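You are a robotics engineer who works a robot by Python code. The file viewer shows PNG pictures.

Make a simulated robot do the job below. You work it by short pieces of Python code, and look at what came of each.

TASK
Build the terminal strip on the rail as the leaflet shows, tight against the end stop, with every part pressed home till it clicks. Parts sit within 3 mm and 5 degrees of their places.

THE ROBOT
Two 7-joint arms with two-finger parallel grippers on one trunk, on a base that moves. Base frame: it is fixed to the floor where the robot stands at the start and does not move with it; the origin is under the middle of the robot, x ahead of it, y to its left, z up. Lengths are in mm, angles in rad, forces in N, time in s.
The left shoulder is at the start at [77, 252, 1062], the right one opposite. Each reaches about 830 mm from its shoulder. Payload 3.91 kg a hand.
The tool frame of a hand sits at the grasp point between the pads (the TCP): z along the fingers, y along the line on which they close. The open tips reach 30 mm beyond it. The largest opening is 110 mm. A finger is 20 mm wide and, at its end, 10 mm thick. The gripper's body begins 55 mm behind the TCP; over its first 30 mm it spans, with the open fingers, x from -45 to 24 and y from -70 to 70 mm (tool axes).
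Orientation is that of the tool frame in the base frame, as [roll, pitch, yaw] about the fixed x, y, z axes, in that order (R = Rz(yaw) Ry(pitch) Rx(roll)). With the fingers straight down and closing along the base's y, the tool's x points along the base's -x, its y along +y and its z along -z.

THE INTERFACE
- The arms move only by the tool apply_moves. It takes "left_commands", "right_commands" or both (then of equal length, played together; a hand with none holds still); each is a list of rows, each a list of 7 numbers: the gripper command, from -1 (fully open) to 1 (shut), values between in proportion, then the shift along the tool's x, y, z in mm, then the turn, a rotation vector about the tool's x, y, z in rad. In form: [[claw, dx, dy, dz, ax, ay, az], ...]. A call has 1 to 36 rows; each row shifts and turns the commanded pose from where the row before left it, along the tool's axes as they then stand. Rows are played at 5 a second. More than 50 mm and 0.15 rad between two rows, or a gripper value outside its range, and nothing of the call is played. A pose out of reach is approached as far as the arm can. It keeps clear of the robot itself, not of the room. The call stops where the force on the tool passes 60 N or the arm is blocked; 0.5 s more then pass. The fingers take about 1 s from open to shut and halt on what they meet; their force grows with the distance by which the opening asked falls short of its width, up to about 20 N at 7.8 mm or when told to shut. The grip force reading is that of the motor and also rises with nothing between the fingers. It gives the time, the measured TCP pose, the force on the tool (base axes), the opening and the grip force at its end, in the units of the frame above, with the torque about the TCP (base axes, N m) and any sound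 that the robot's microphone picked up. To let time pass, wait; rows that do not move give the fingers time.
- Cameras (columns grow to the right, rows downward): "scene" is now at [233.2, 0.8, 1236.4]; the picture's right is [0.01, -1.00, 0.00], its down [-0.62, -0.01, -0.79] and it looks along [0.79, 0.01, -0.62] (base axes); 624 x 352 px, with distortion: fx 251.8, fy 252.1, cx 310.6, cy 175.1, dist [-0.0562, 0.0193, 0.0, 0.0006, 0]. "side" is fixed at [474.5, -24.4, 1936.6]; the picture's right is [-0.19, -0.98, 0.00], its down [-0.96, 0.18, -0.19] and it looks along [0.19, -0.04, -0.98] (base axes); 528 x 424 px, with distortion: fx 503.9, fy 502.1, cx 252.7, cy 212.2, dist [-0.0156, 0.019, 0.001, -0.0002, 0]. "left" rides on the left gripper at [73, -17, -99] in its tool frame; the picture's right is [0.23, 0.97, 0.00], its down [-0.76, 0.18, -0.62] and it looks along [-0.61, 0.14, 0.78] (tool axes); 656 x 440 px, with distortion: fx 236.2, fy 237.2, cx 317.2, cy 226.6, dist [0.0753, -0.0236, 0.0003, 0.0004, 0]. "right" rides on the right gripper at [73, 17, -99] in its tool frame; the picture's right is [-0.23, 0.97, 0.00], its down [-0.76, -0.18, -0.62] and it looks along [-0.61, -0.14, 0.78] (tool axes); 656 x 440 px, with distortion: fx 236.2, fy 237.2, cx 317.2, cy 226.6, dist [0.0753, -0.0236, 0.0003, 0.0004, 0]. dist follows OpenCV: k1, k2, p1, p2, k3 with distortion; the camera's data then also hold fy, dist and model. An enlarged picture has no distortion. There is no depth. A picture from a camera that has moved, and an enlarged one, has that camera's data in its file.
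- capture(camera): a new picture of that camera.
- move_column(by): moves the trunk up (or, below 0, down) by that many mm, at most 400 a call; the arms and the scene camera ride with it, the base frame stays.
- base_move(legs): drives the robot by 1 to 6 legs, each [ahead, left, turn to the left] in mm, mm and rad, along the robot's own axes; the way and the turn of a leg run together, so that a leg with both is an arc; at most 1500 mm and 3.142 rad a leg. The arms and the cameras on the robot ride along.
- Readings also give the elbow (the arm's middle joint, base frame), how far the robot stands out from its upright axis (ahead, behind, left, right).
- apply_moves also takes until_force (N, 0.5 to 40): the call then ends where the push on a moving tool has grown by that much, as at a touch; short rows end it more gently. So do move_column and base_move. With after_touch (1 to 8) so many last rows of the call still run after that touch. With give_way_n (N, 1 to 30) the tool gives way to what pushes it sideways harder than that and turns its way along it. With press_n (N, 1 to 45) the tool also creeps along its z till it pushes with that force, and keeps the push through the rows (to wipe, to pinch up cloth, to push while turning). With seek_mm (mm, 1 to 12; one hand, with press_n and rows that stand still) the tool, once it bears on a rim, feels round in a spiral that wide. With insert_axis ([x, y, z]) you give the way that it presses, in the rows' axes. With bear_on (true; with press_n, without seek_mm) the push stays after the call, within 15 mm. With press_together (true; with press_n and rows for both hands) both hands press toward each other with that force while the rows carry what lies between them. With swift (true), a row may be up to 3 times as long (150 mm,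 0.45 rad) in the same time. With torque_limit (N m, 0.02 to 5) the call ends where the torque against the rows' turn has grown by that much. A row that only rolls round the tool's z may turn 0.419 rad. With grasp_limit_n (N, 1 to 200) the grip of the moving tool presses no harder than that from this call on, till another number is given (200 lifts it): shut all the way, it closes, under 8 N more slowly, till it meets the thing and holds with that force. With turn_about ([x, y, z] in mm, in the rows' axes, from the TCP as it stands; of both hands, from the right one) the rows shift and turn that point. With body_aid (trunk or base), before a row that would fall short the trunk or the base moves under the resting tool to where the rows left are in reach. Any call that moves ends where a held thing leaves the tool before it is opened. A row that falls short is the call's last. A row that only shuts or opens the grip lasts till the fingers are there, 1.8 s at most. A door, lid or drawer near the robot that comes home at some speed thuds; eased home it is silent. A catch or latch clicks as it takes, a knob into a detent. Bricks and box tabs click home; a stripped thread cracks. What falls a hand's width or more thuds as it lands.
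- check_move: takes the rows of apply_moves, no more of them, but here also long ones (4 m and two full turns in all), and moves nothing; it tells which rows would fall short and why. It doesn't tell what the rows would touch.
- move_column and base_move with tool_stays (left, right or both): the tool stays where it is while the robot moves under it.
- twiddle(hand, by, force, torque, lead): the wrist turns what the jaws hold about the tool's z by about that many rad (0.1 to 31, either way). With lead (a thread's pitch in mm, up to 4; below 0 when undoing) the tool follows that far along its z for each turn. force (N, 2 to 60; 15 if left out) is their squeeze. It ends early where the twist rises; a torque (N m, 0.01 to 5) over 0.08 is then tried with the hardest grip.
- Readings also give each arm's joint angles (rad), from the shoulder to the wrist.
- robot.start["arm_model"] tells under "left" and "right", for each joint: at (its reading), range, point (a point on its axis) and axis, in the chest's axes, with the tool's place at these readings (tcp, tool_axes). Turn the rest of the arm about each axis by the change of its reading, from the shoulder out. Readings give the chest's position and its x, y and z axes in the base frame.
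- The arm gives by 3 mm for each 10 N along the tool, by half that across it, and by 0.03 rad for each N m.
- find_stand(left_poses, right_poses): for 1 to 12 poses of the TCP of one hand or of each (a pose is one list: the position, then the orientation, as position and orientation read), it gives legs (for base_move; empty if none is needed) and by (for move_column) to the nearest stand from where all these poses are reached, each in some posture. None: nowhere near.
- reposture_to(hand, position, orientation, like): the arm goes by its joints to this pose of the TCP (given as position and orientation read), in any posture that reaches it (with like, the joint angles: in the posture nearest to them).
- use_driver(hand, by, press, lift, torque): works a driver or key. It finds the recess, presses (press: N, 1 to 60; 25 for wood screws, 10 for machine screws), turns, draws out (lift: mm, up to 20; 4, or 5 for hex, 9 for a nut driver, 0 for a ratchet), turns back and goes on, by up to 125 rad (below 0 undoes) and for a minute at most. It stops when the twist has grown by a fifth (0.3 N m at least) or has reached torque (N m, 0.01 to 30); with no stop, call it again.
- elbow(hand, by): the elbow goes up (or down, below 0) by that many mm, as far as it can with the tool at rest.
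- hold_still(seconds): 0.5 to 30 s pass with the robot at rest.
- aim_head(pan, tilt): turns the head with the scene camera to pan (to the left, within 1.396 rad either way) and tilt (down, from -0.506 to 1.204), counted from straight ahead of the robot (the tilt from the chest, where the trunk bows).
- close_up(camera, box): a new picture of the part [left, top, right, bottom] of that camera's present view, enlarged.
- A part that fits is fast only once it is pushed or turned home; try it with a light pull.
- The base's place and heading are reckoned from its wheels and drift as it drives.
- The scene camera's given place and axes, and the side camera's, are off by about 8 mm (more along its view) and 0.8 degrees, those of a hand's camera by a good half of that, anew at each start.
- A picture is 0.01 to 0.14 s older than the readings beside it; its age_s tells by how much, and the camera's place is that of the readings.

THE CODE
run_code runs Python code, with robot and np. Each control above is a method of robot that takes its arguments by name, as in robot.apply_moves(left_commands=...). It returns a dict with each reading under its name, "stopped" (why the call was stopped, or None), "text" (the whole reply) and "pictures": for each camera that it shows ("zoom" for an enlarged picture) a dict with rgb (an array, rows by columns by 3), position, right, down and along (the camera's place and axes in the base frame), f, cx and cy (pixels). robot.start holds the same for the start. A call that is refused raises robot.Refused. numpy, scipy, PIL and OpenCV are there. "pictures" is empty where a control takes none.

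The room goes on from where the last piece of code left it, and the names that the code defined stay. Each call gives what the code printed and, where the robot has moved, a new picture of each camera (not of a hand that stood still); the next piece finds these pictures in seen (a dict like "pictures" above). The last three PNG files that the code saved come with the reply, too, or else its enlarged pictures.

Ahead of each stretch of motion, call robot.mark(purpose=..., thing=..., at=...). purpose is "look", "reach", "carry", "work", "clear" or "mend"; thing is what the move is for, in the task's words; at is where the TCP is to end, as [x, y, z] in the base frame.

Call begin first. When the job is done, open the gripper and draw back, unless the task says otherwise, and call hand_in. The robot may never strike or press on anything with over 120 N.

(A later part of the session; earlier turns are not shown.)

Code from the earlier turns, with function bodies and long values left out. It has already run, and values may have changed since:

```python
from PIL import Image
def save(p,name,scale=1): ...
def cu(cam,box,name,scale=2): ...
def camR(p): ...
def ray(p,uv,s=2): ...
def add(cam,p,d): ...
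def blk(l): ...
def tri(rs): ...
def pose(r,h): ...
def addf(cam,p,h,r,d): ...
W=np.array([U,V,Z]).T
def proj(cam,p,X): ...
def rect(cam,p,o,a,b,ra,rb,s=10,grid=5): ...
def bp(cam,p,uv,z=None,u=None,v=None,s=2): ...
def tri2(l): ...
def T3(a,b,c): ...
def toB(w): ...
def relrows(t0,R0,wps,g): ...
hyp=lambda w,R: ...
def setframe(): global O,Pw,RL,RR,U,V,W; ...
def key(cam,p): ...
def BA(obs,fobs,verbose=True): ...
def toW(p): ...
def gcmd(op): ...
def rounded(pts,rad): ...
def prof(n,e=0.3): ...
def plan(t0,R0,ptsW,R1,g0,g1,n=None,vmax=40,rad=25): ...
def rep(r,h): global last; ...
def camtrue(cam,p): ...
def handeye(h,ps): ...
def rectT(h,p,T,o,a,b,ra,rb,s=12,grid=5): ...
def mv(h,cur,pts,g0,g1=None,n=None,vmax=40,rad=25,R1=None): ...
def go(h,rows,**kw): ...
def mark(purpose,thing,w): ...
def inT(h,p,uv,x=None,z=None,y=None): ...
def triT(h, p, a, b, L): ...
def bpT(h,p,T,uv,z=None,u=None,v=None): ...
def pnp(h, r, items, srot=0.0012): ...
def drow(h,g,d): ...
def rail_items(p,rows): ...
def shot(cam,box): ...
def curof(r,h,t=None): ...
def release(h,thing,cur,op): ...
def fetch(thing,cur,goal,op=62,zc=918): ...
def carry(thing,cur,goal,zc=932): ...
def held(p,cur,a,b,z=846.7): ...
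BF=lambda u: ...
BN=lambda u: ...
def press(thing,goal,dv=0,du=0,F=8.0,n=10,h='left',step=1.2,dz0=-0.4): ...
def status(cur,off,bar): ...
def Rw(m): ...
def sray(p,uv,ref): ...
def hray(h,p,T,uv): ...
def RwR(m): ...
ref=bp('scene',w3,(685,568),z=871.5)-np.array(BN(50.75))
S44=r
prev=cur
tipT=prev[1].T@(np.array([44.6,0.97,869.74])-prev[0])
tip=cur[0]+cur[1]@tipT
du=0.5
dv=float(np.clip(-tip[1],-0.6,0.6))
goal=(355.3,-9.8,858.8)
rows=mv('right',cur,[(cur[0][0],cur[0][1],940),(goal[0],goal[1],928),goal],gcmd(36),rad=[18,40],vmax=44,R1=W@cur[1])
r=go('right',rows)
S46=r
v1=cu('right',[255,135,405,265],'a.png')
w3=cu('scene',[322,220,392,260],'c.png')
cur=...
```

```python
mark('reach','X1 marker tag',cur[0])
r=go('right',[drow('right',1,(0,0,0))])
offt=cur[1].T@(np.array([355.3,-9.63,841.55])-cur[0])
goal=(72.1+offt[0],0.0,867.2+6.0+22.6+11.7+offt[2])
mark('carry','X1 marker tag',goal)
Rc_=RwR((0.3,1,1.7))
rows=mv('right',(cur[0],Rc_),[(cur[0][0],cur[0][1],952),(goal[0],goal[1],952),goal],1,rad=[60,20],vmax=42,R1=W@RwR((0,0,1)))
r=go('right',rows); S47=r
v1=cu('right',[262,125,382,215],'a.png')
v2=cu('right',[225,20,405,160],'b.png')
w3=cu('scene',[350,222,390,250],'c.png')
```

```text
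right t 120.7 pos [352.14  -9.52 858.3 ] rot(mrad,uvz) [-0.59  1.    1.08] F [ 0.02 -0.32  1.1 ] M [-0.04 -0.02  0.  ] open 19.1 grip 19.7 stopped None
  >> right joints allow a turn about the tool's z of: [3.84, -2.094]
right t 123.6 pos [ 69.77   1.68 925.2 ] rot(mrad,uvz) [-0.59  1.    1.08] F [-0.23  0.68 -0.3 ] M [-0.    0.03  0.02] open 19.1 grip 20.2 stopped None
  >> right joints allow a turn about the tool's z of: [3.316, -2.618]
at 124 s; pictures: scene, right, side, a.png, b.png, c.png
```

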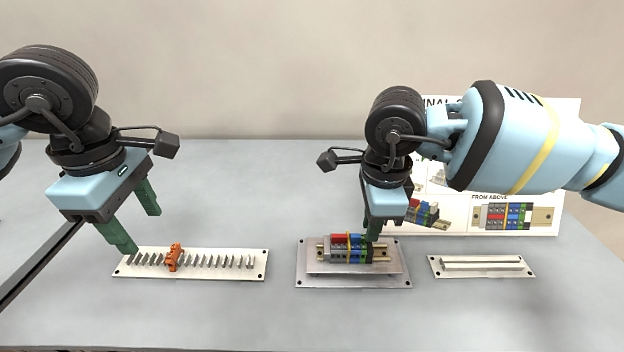

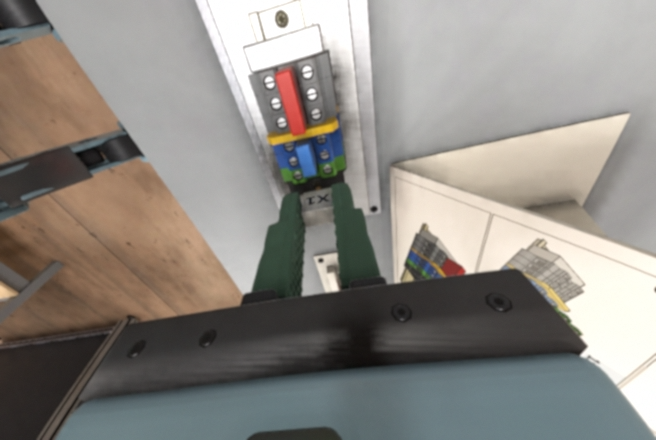

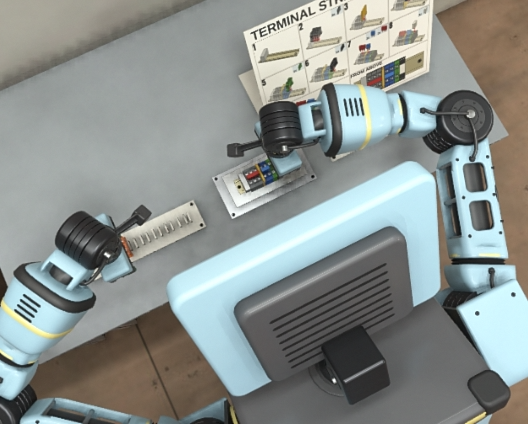

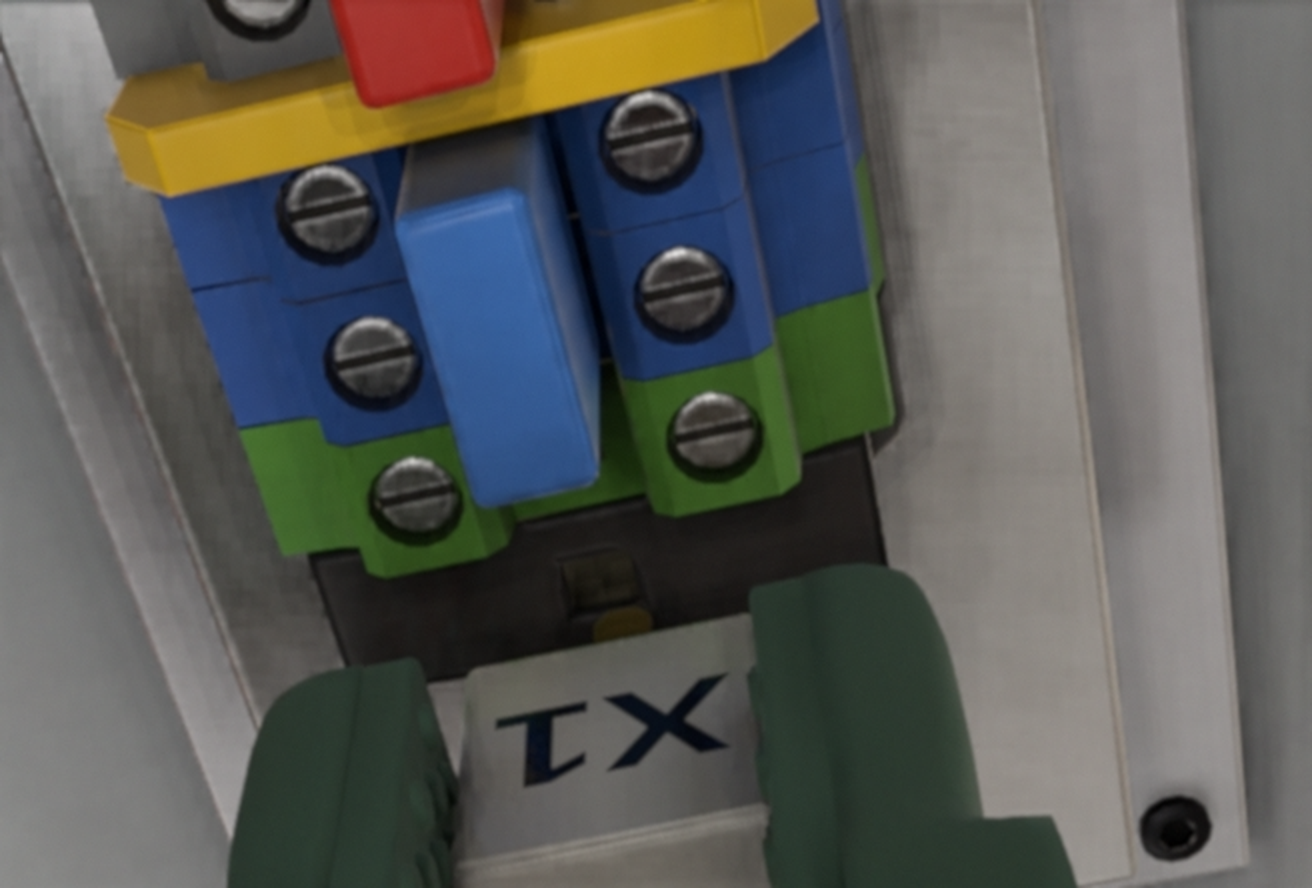

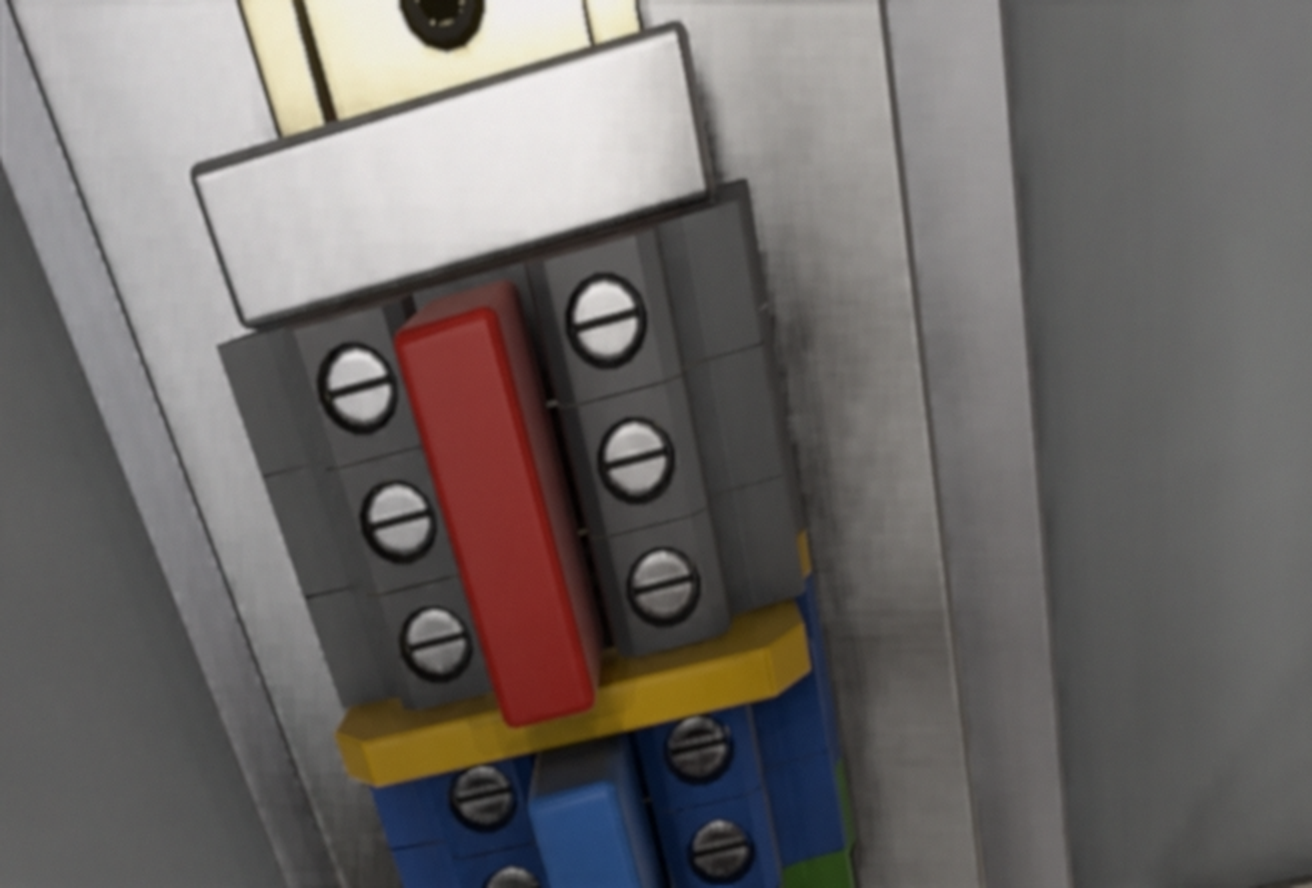

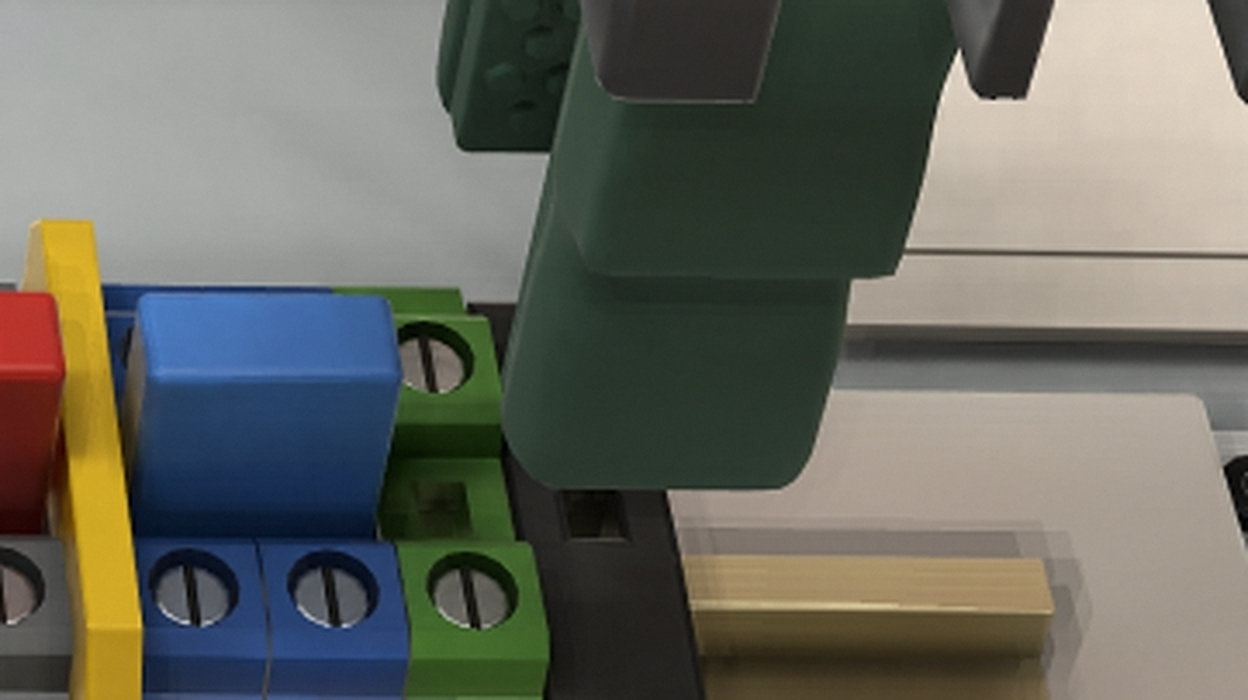

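```python
cur=pnp('right',S47,[(v2,BN(5.8),(357,389)),(v2,BF(5.8),(606,321)),(v1,BN(40.5),(327,215)),(v1,BF(40.5),(651,140)),(v1,BN(61.0),(415,501)),(v1,BF(61.0),(715,437)),(v1,Pw['BFR'],(1177,832))])
zt=cur[0][2]-52.3
print('model tip',cur[0]+cur[1]@(offt+[0,0,34.9]))
print('tip by picture',[bpT('right',v1,cur,uv,z=zt) for uv in [(605,611),(638,605)]])
print('body bottom',[bpT('right',v1,cur,uv,z=cur[0][2]-39.95) for uv in [(467,670),(750,613)]])
print('hole',[bpT('right',v1,cur,uv,z=867.2) for uv in [(560,560),(633,546),(570,615),(642,601)]])
ref=bp('scene',w3,(472,590),z=871.5)-np.array(BN(61.0))
print('far finger tip corner (scene)',bp('scene',w3,(458,151),z=cur[0][2]-30)-ref,'expected u',cur[0][0]-9.55)
print('hole (scene)',[bp('scene',w3,uv,z=867.2)-ref for uv in [(568,540),(628,540)]])
```

```text
TCP [ 69.94   1.64 924.52] vs reading [ 0.17 -0.04 -0.68] rot [0.09 0.87 2.1 ] res mm [ 0.08  0.01 -0.07  0.07  0.05 -0.09 -0.14 -0.06  0.05  0.03 -0.1   0.05  0.14 -0.03]
model tip [ 72.4    1.63 872.2 ]
tip by picture [array([ 71.82,   0.42, 872.22]), array([ 71.88,   2.8 , 872.22])]
body bottom [array([ 67.42,  -7.92, 884.57]), array([ 67.46,  11.07, 884.57])]
hole [array([ 69.75,  -2.42, 867.2 ]), array([ 69.85,   2.95, 867.2 ]), array([ 74.26,  -2.76, 867.2 ]), array([ 74.32,   2.62, 867.2 ])]
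far finger tip corner (scene) [ 60.24  11.6  894.52] expected u 60.39063980146473
hole (scene) [array([ 69.92,  -2.88, 867.2 ]), array([ 74.42,  -2.82, 867.2 ])]
at 124 s; pictures: none, as the robot has not moved
```

```python
mark('carry','X1 marker tag',(69.15,0,921))
r=go('right',[drow('right',1,(-0.55,-1.15,-2.2)),drow('right',1,(-0.25,-0.45,-1.3))]); S48=r
v1=cu('right',[262,125,382,215],'a.png')
v3=cu('right',[295,168,345,200],'b.png')
im=np.array(Image.open('b.png')); save((255*(im/255.)**0.55).astype(np.uint8),'b.png')
```

```text
right t 124.4 pos [ 69.65  -0.67 921.9 ] rot(mrad,uvz) [-0.59  1.    1.08] F [-0.3   0.81 -0.1 ] M [ 0.02  0.03 -0.02] open 19.1 grip 20.0 stopped None
  >> right joints allow a turn about the tool's z of: [3.316, -2.618]
at 124 s; pictures: scene, right, side, a.png, b.png
```

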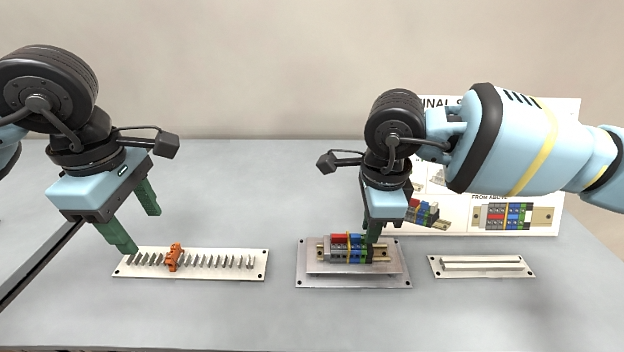

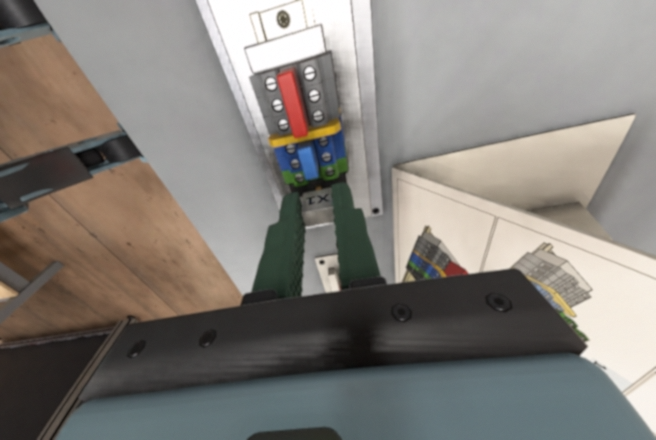

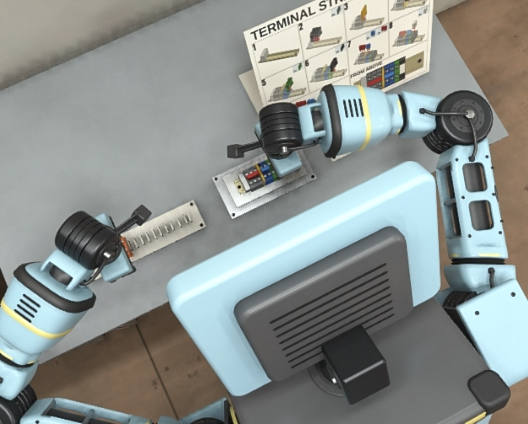

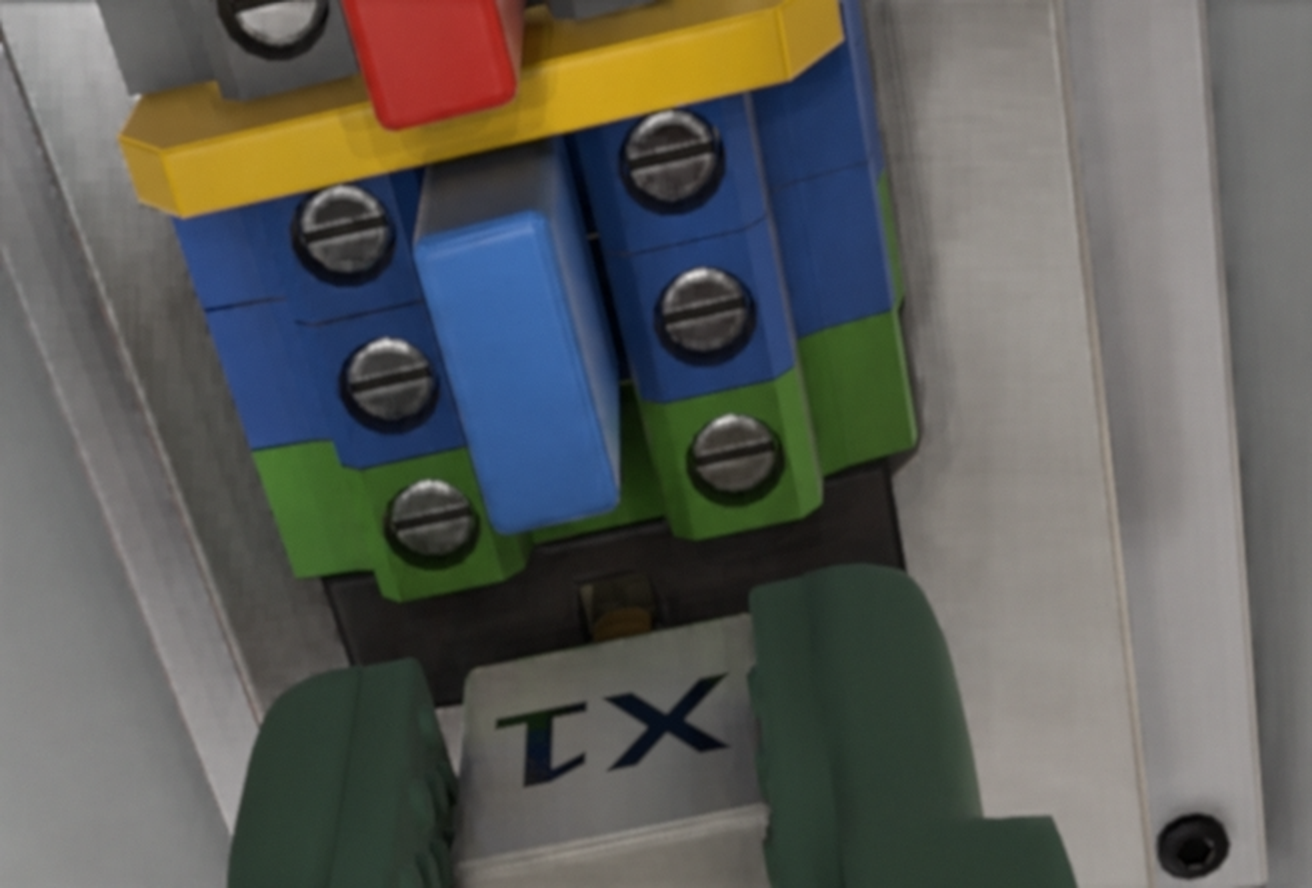

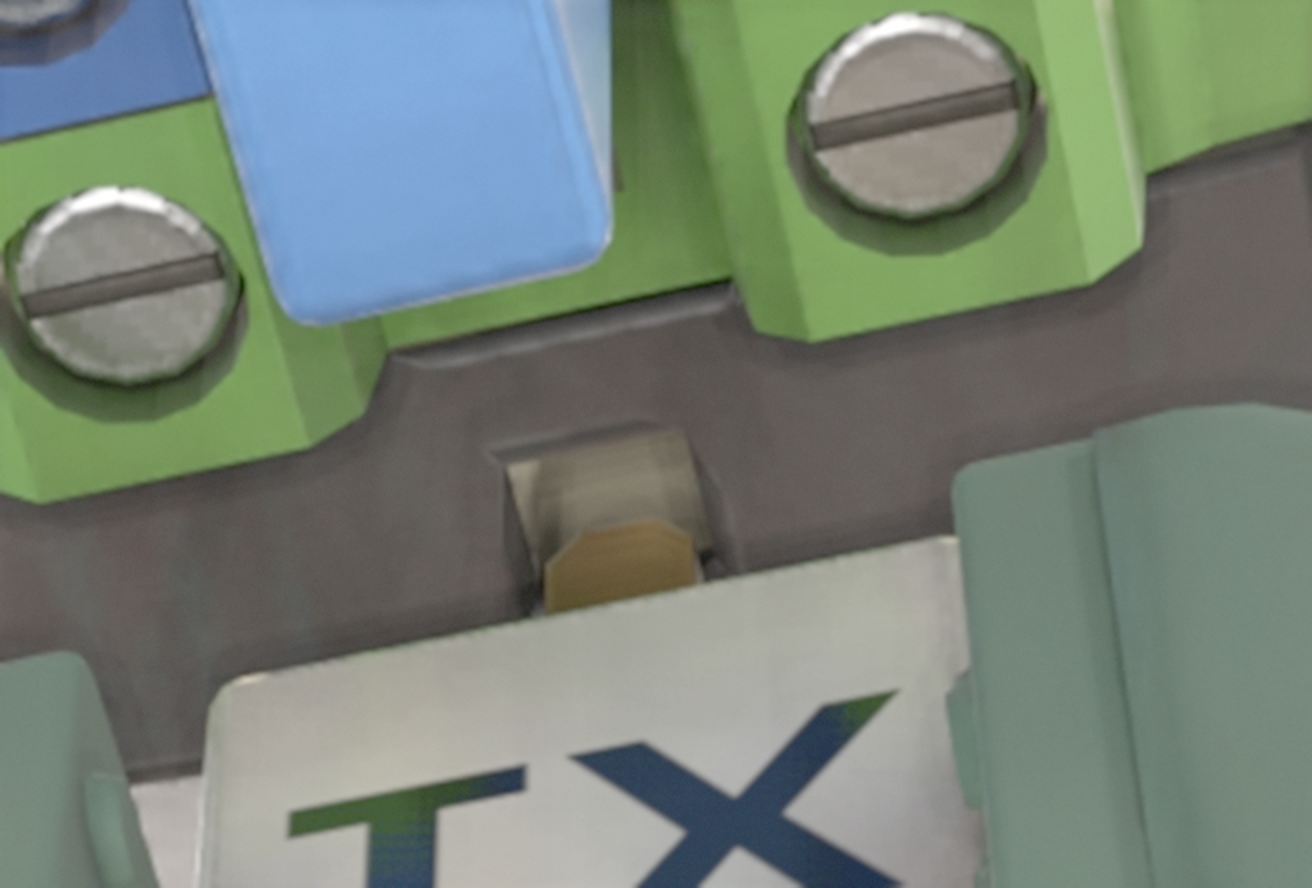

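```python
print({k:v for k,v in S48.items() if k not in ('pictures','text')})
print(offt)
v1=cu('right',[262,125,382,215],'a.png')
```

```text
{'stopped': None, 'clock': 124.4, 'left_position': [620.6, 208.7, 984.3], 'left_orientation': [3.14, -0.002, -1.305], 'left_ft_force': [-0.3, -0.3, 0.2], 'left_moment': [0.04, 0.0, -0.02], 'left_opening': 61.7, 'left_grip_force': 0.1, 'left_joint angles': [2.267, 0.983, -1.463, 2.007, -1.391, 1.745, -0.522], 'left_elbow': [387.7, 400.9, 1114.3], 'right_position': [763.0, -126.6, 921.9], 'right_orientation': [-3.141, -0.001, 1.836], 'right_ft_force': [0.7, 0.5, -0.1], 'right_moment': [0.03, -0.01, -0.02], 'right_opening': 19.1, 'right_grip_force': 20.0, 'right_joint angles': [2.168, 0.473, -1.548, 1.724, -1.515, 1.609, -0.319], 'right_elbow': [720.8, -430.3, 1096.9], "right joints allow a turn about the tool's z of": [3.316, -2.618], 'trunk travel left (down, up)': [-344.0, 171.0], 'robot x, y, heading': [248.9, -166.2, 0.262], 'stands out': [564.0, 308.0, 581.0, 438.0], 'chest position': [304.0, -151.5, 1089.2], 'chest axes': [[0.8263, 0.2229, -0.5172], [-0.2605, 0.9655, 0.0], [0.4993, 0.1347, 0.8559]], 'head pan, tilt': [0.009, 0.667]}
[-2.51 -0.01 17.41]
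at 124 s; pictures: a.png
```

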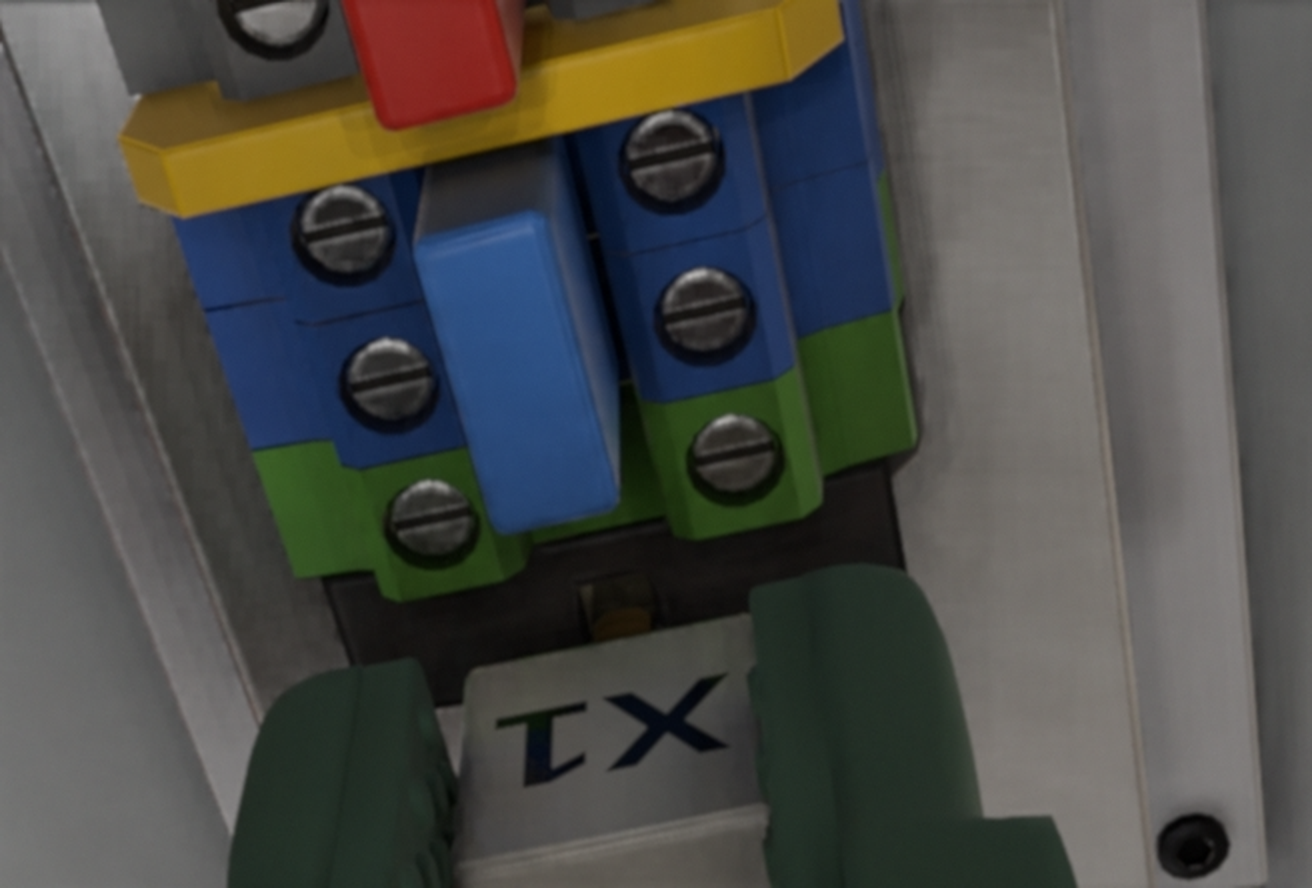

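```python
cur=pnp('right',S48,[(v1,BN(40.5),(343,234)),(v1,BF(40.5),(671,161)),(v1,BN(61),(432,524)),(v1,BF(61),(735,458)),(v1,BN(50.75),(389,384)),(v1,BF(50.75),(705,315)),(v1,Pw['BFR'],(1194,850))])
print(cur[0]+cur[1]@(offt+np.array([0,0,34.9])))
v3=cu('right',[300,170,340,200],'b.png')
```

```text
TCP [ 69.42   0.47 921.66] vs reading [-0.23  1.14 -0.24] rot [-0.09  1.43  2.04] res mm [ 0.08  0.   -0.06 -0.14  0.01  0.   -0.06  0.13  0.06  0.06 -0.11  0.03  0.11 -0.1 ]
[ 71.85   0.45 869.35]
at 124 s; pictures: b.png
```

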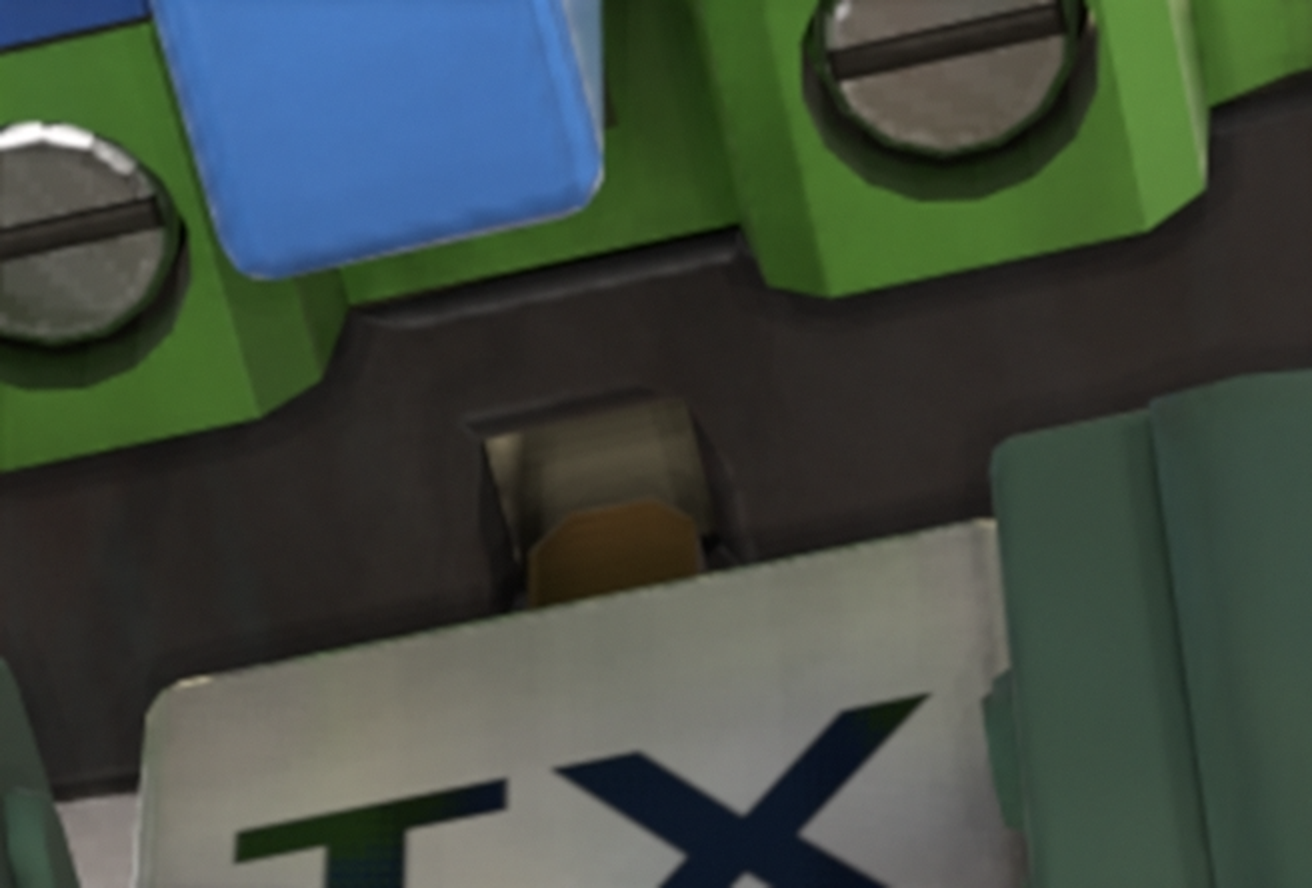

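```python
mark('work','X1 marker tag',(69.3,0.2,907.5))
rows=[drow('right',1,(-0.1,-0.2,-1.2))]+[drow('right',1,(0,0,-1.2))]*2+[drow('right',1,(0,0,-2.0))]*3+[drow('right',1,(0,0,-1.2))]*8
S49=go('right',rows,until_force=8)
print(S49['text'][:900])
v1=cu('right',[242,115,402,235],'a.png')
s1=cu('scene',[322,215,392,262],'c.png')
```

```text
right t 127.0 pos [ 69.63  -0.77 911.9 ] rot(mrad,uvz) [1.59 1.   1.08] F [-0.19  0.46 -1.  ] M [ 0.04 -0.   -0.01] open 19.1 grip 20.1 stopped stopped in row 11 (right hand): the force on the tool changed by as much as was asked; the commanded pose now lies on the row's line, as far along as the tool got
  >> right joints allow a turn about the tool's z of: [3.316, -2.618]
  >> heard: pop
  >> stopped in row 11 (right hand): the force on the tool changed by as much as was asked; the commanded pose now lies on the row's line, as far along as the tool got
clock: 127.0
left_position: [620.6, 208.7, 984.4]
left_orientation: [3.14, -0.004, -1.305]
left_ft_force: [1.0, 0.1, 0.4]
left_moment: [0.01, -0.03, -0.02]
left_opening: 61.7
left_grip_force: 0.1
left_joint angles: [2.267, 0.983, -1.463, 2.007, -1.389, 1.745, -0.522]
left_elbow: [387.7, 400.9, 1114.3]
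right_position: [762.9, -126.6, 911.9]
right_orientation: [3.14, -0.001, 1.836]
right_ft_force: [0.4, 0.3, -1.0]
right_moment: [0.01, -0.04, -0.01]
right_opening: 19.1
right_grip_force: 20.1
right_joint angles: [2.152, 0.478, -1.555, 1.737, -1.532, 1.595, -0.312]
right_elbow: [717.8, -434.2, 1091.3]
right joints allow a turn about the tool's z of: [3.316, -2.618]
trunk travel left (down, up): [-344.0, 171.0]
robot x, y, heading: [248.9, -166.2, 0.262]
stands out: [562.0, 308.0, 581.0, 439.0]
chest position: [304.0, -151.5, 1089.2]
chest axes: [[0.8263, 0.2229, -0.5172], [-0.2604, 0.9655, 0.
at 127 s; pictures: scene, right, side, a.png, c.png
```

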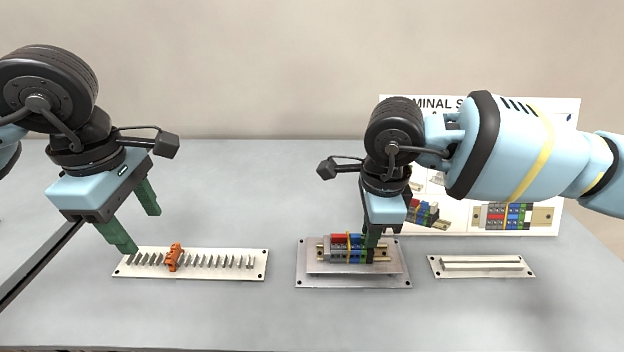

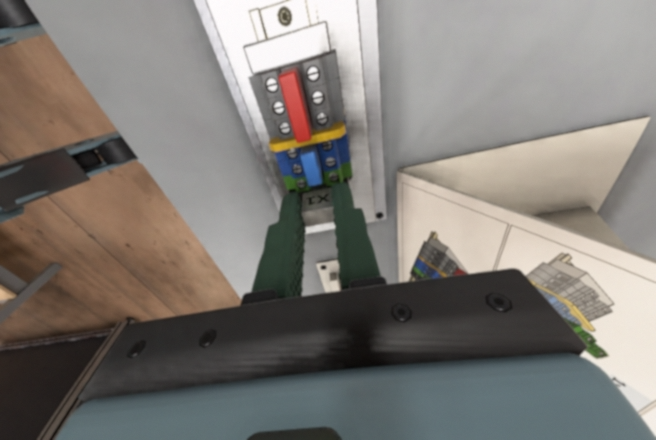

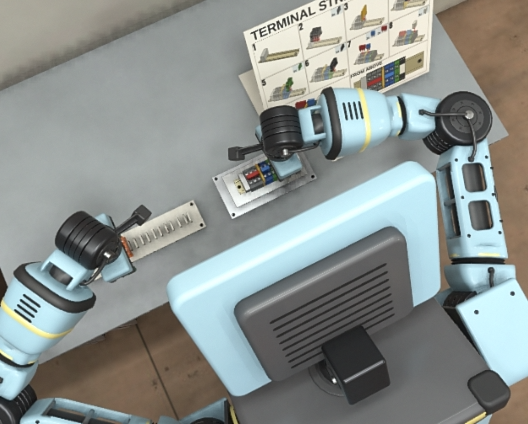

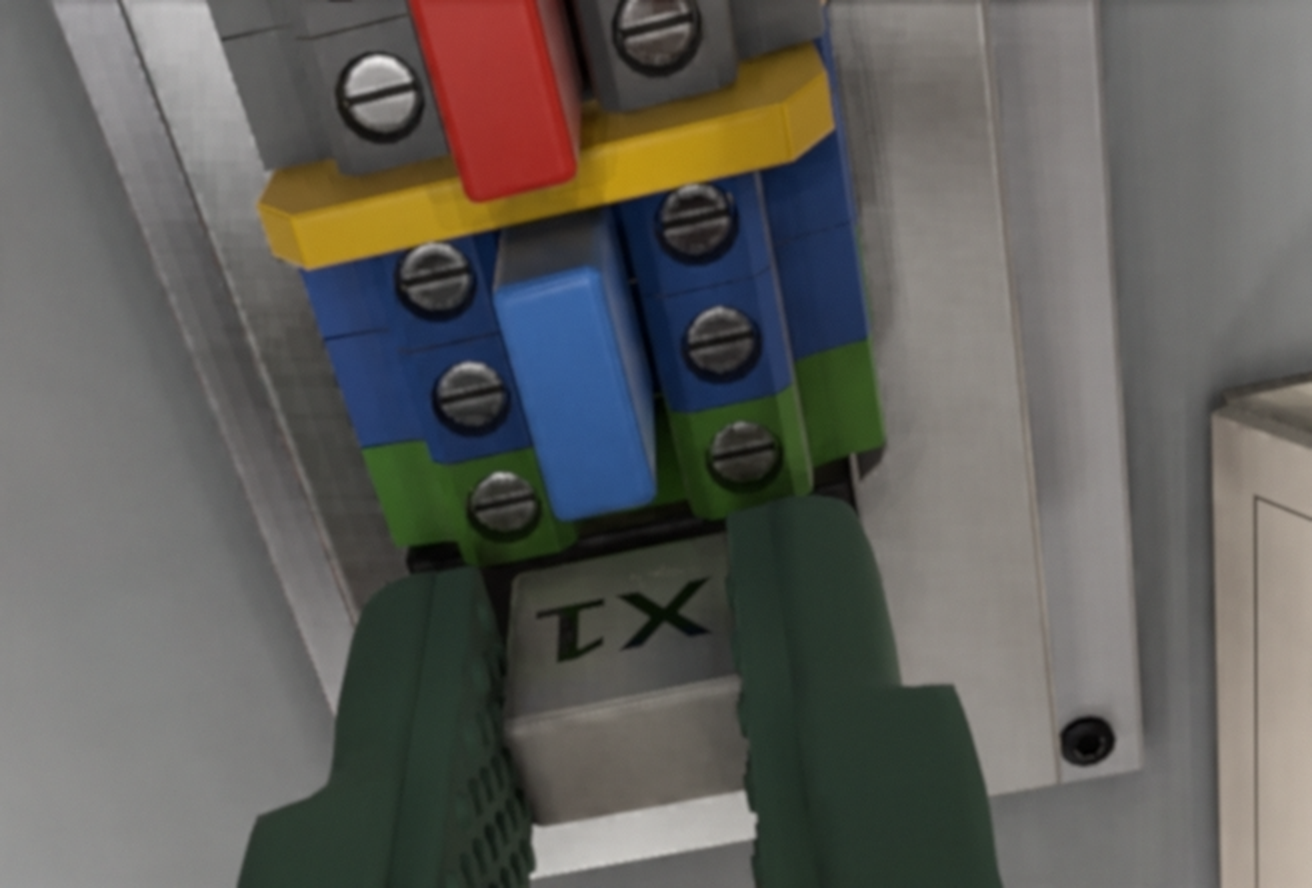

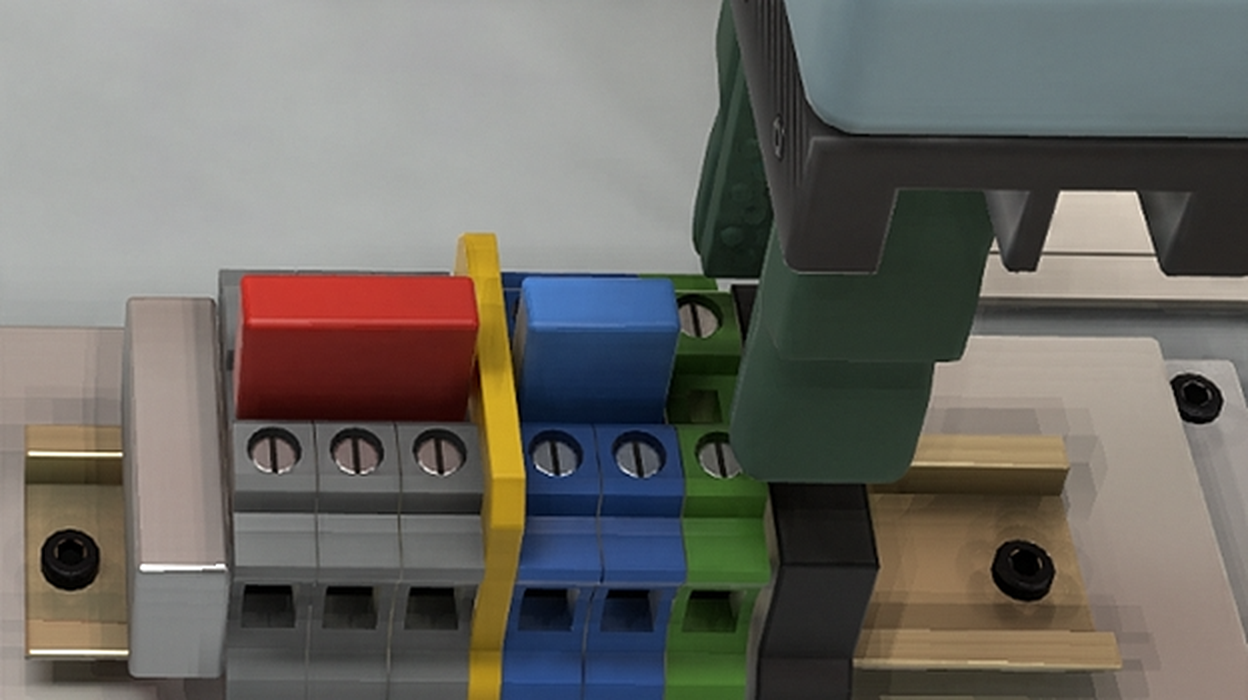

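```python
print(S49['text'][900:])
s2=cu('scene',[345,232,395,272],'c.png')
v3=cu('right',[282,165,362,215],'b.png')
d1=cu('side',[250,150,320,200],'d.png')
```

```text
0], [0.4994, 0.1347, 0.8558]]
head pan, tilt: [0.009, 0.667]
heard: pop
stopped in row 11 (right hand): the force on the tool changed by as much as was asked; the commanded pose now lies on the row's line, as far along as the tool got
at 127 s; pictures: c.png, b.png, d.png
```

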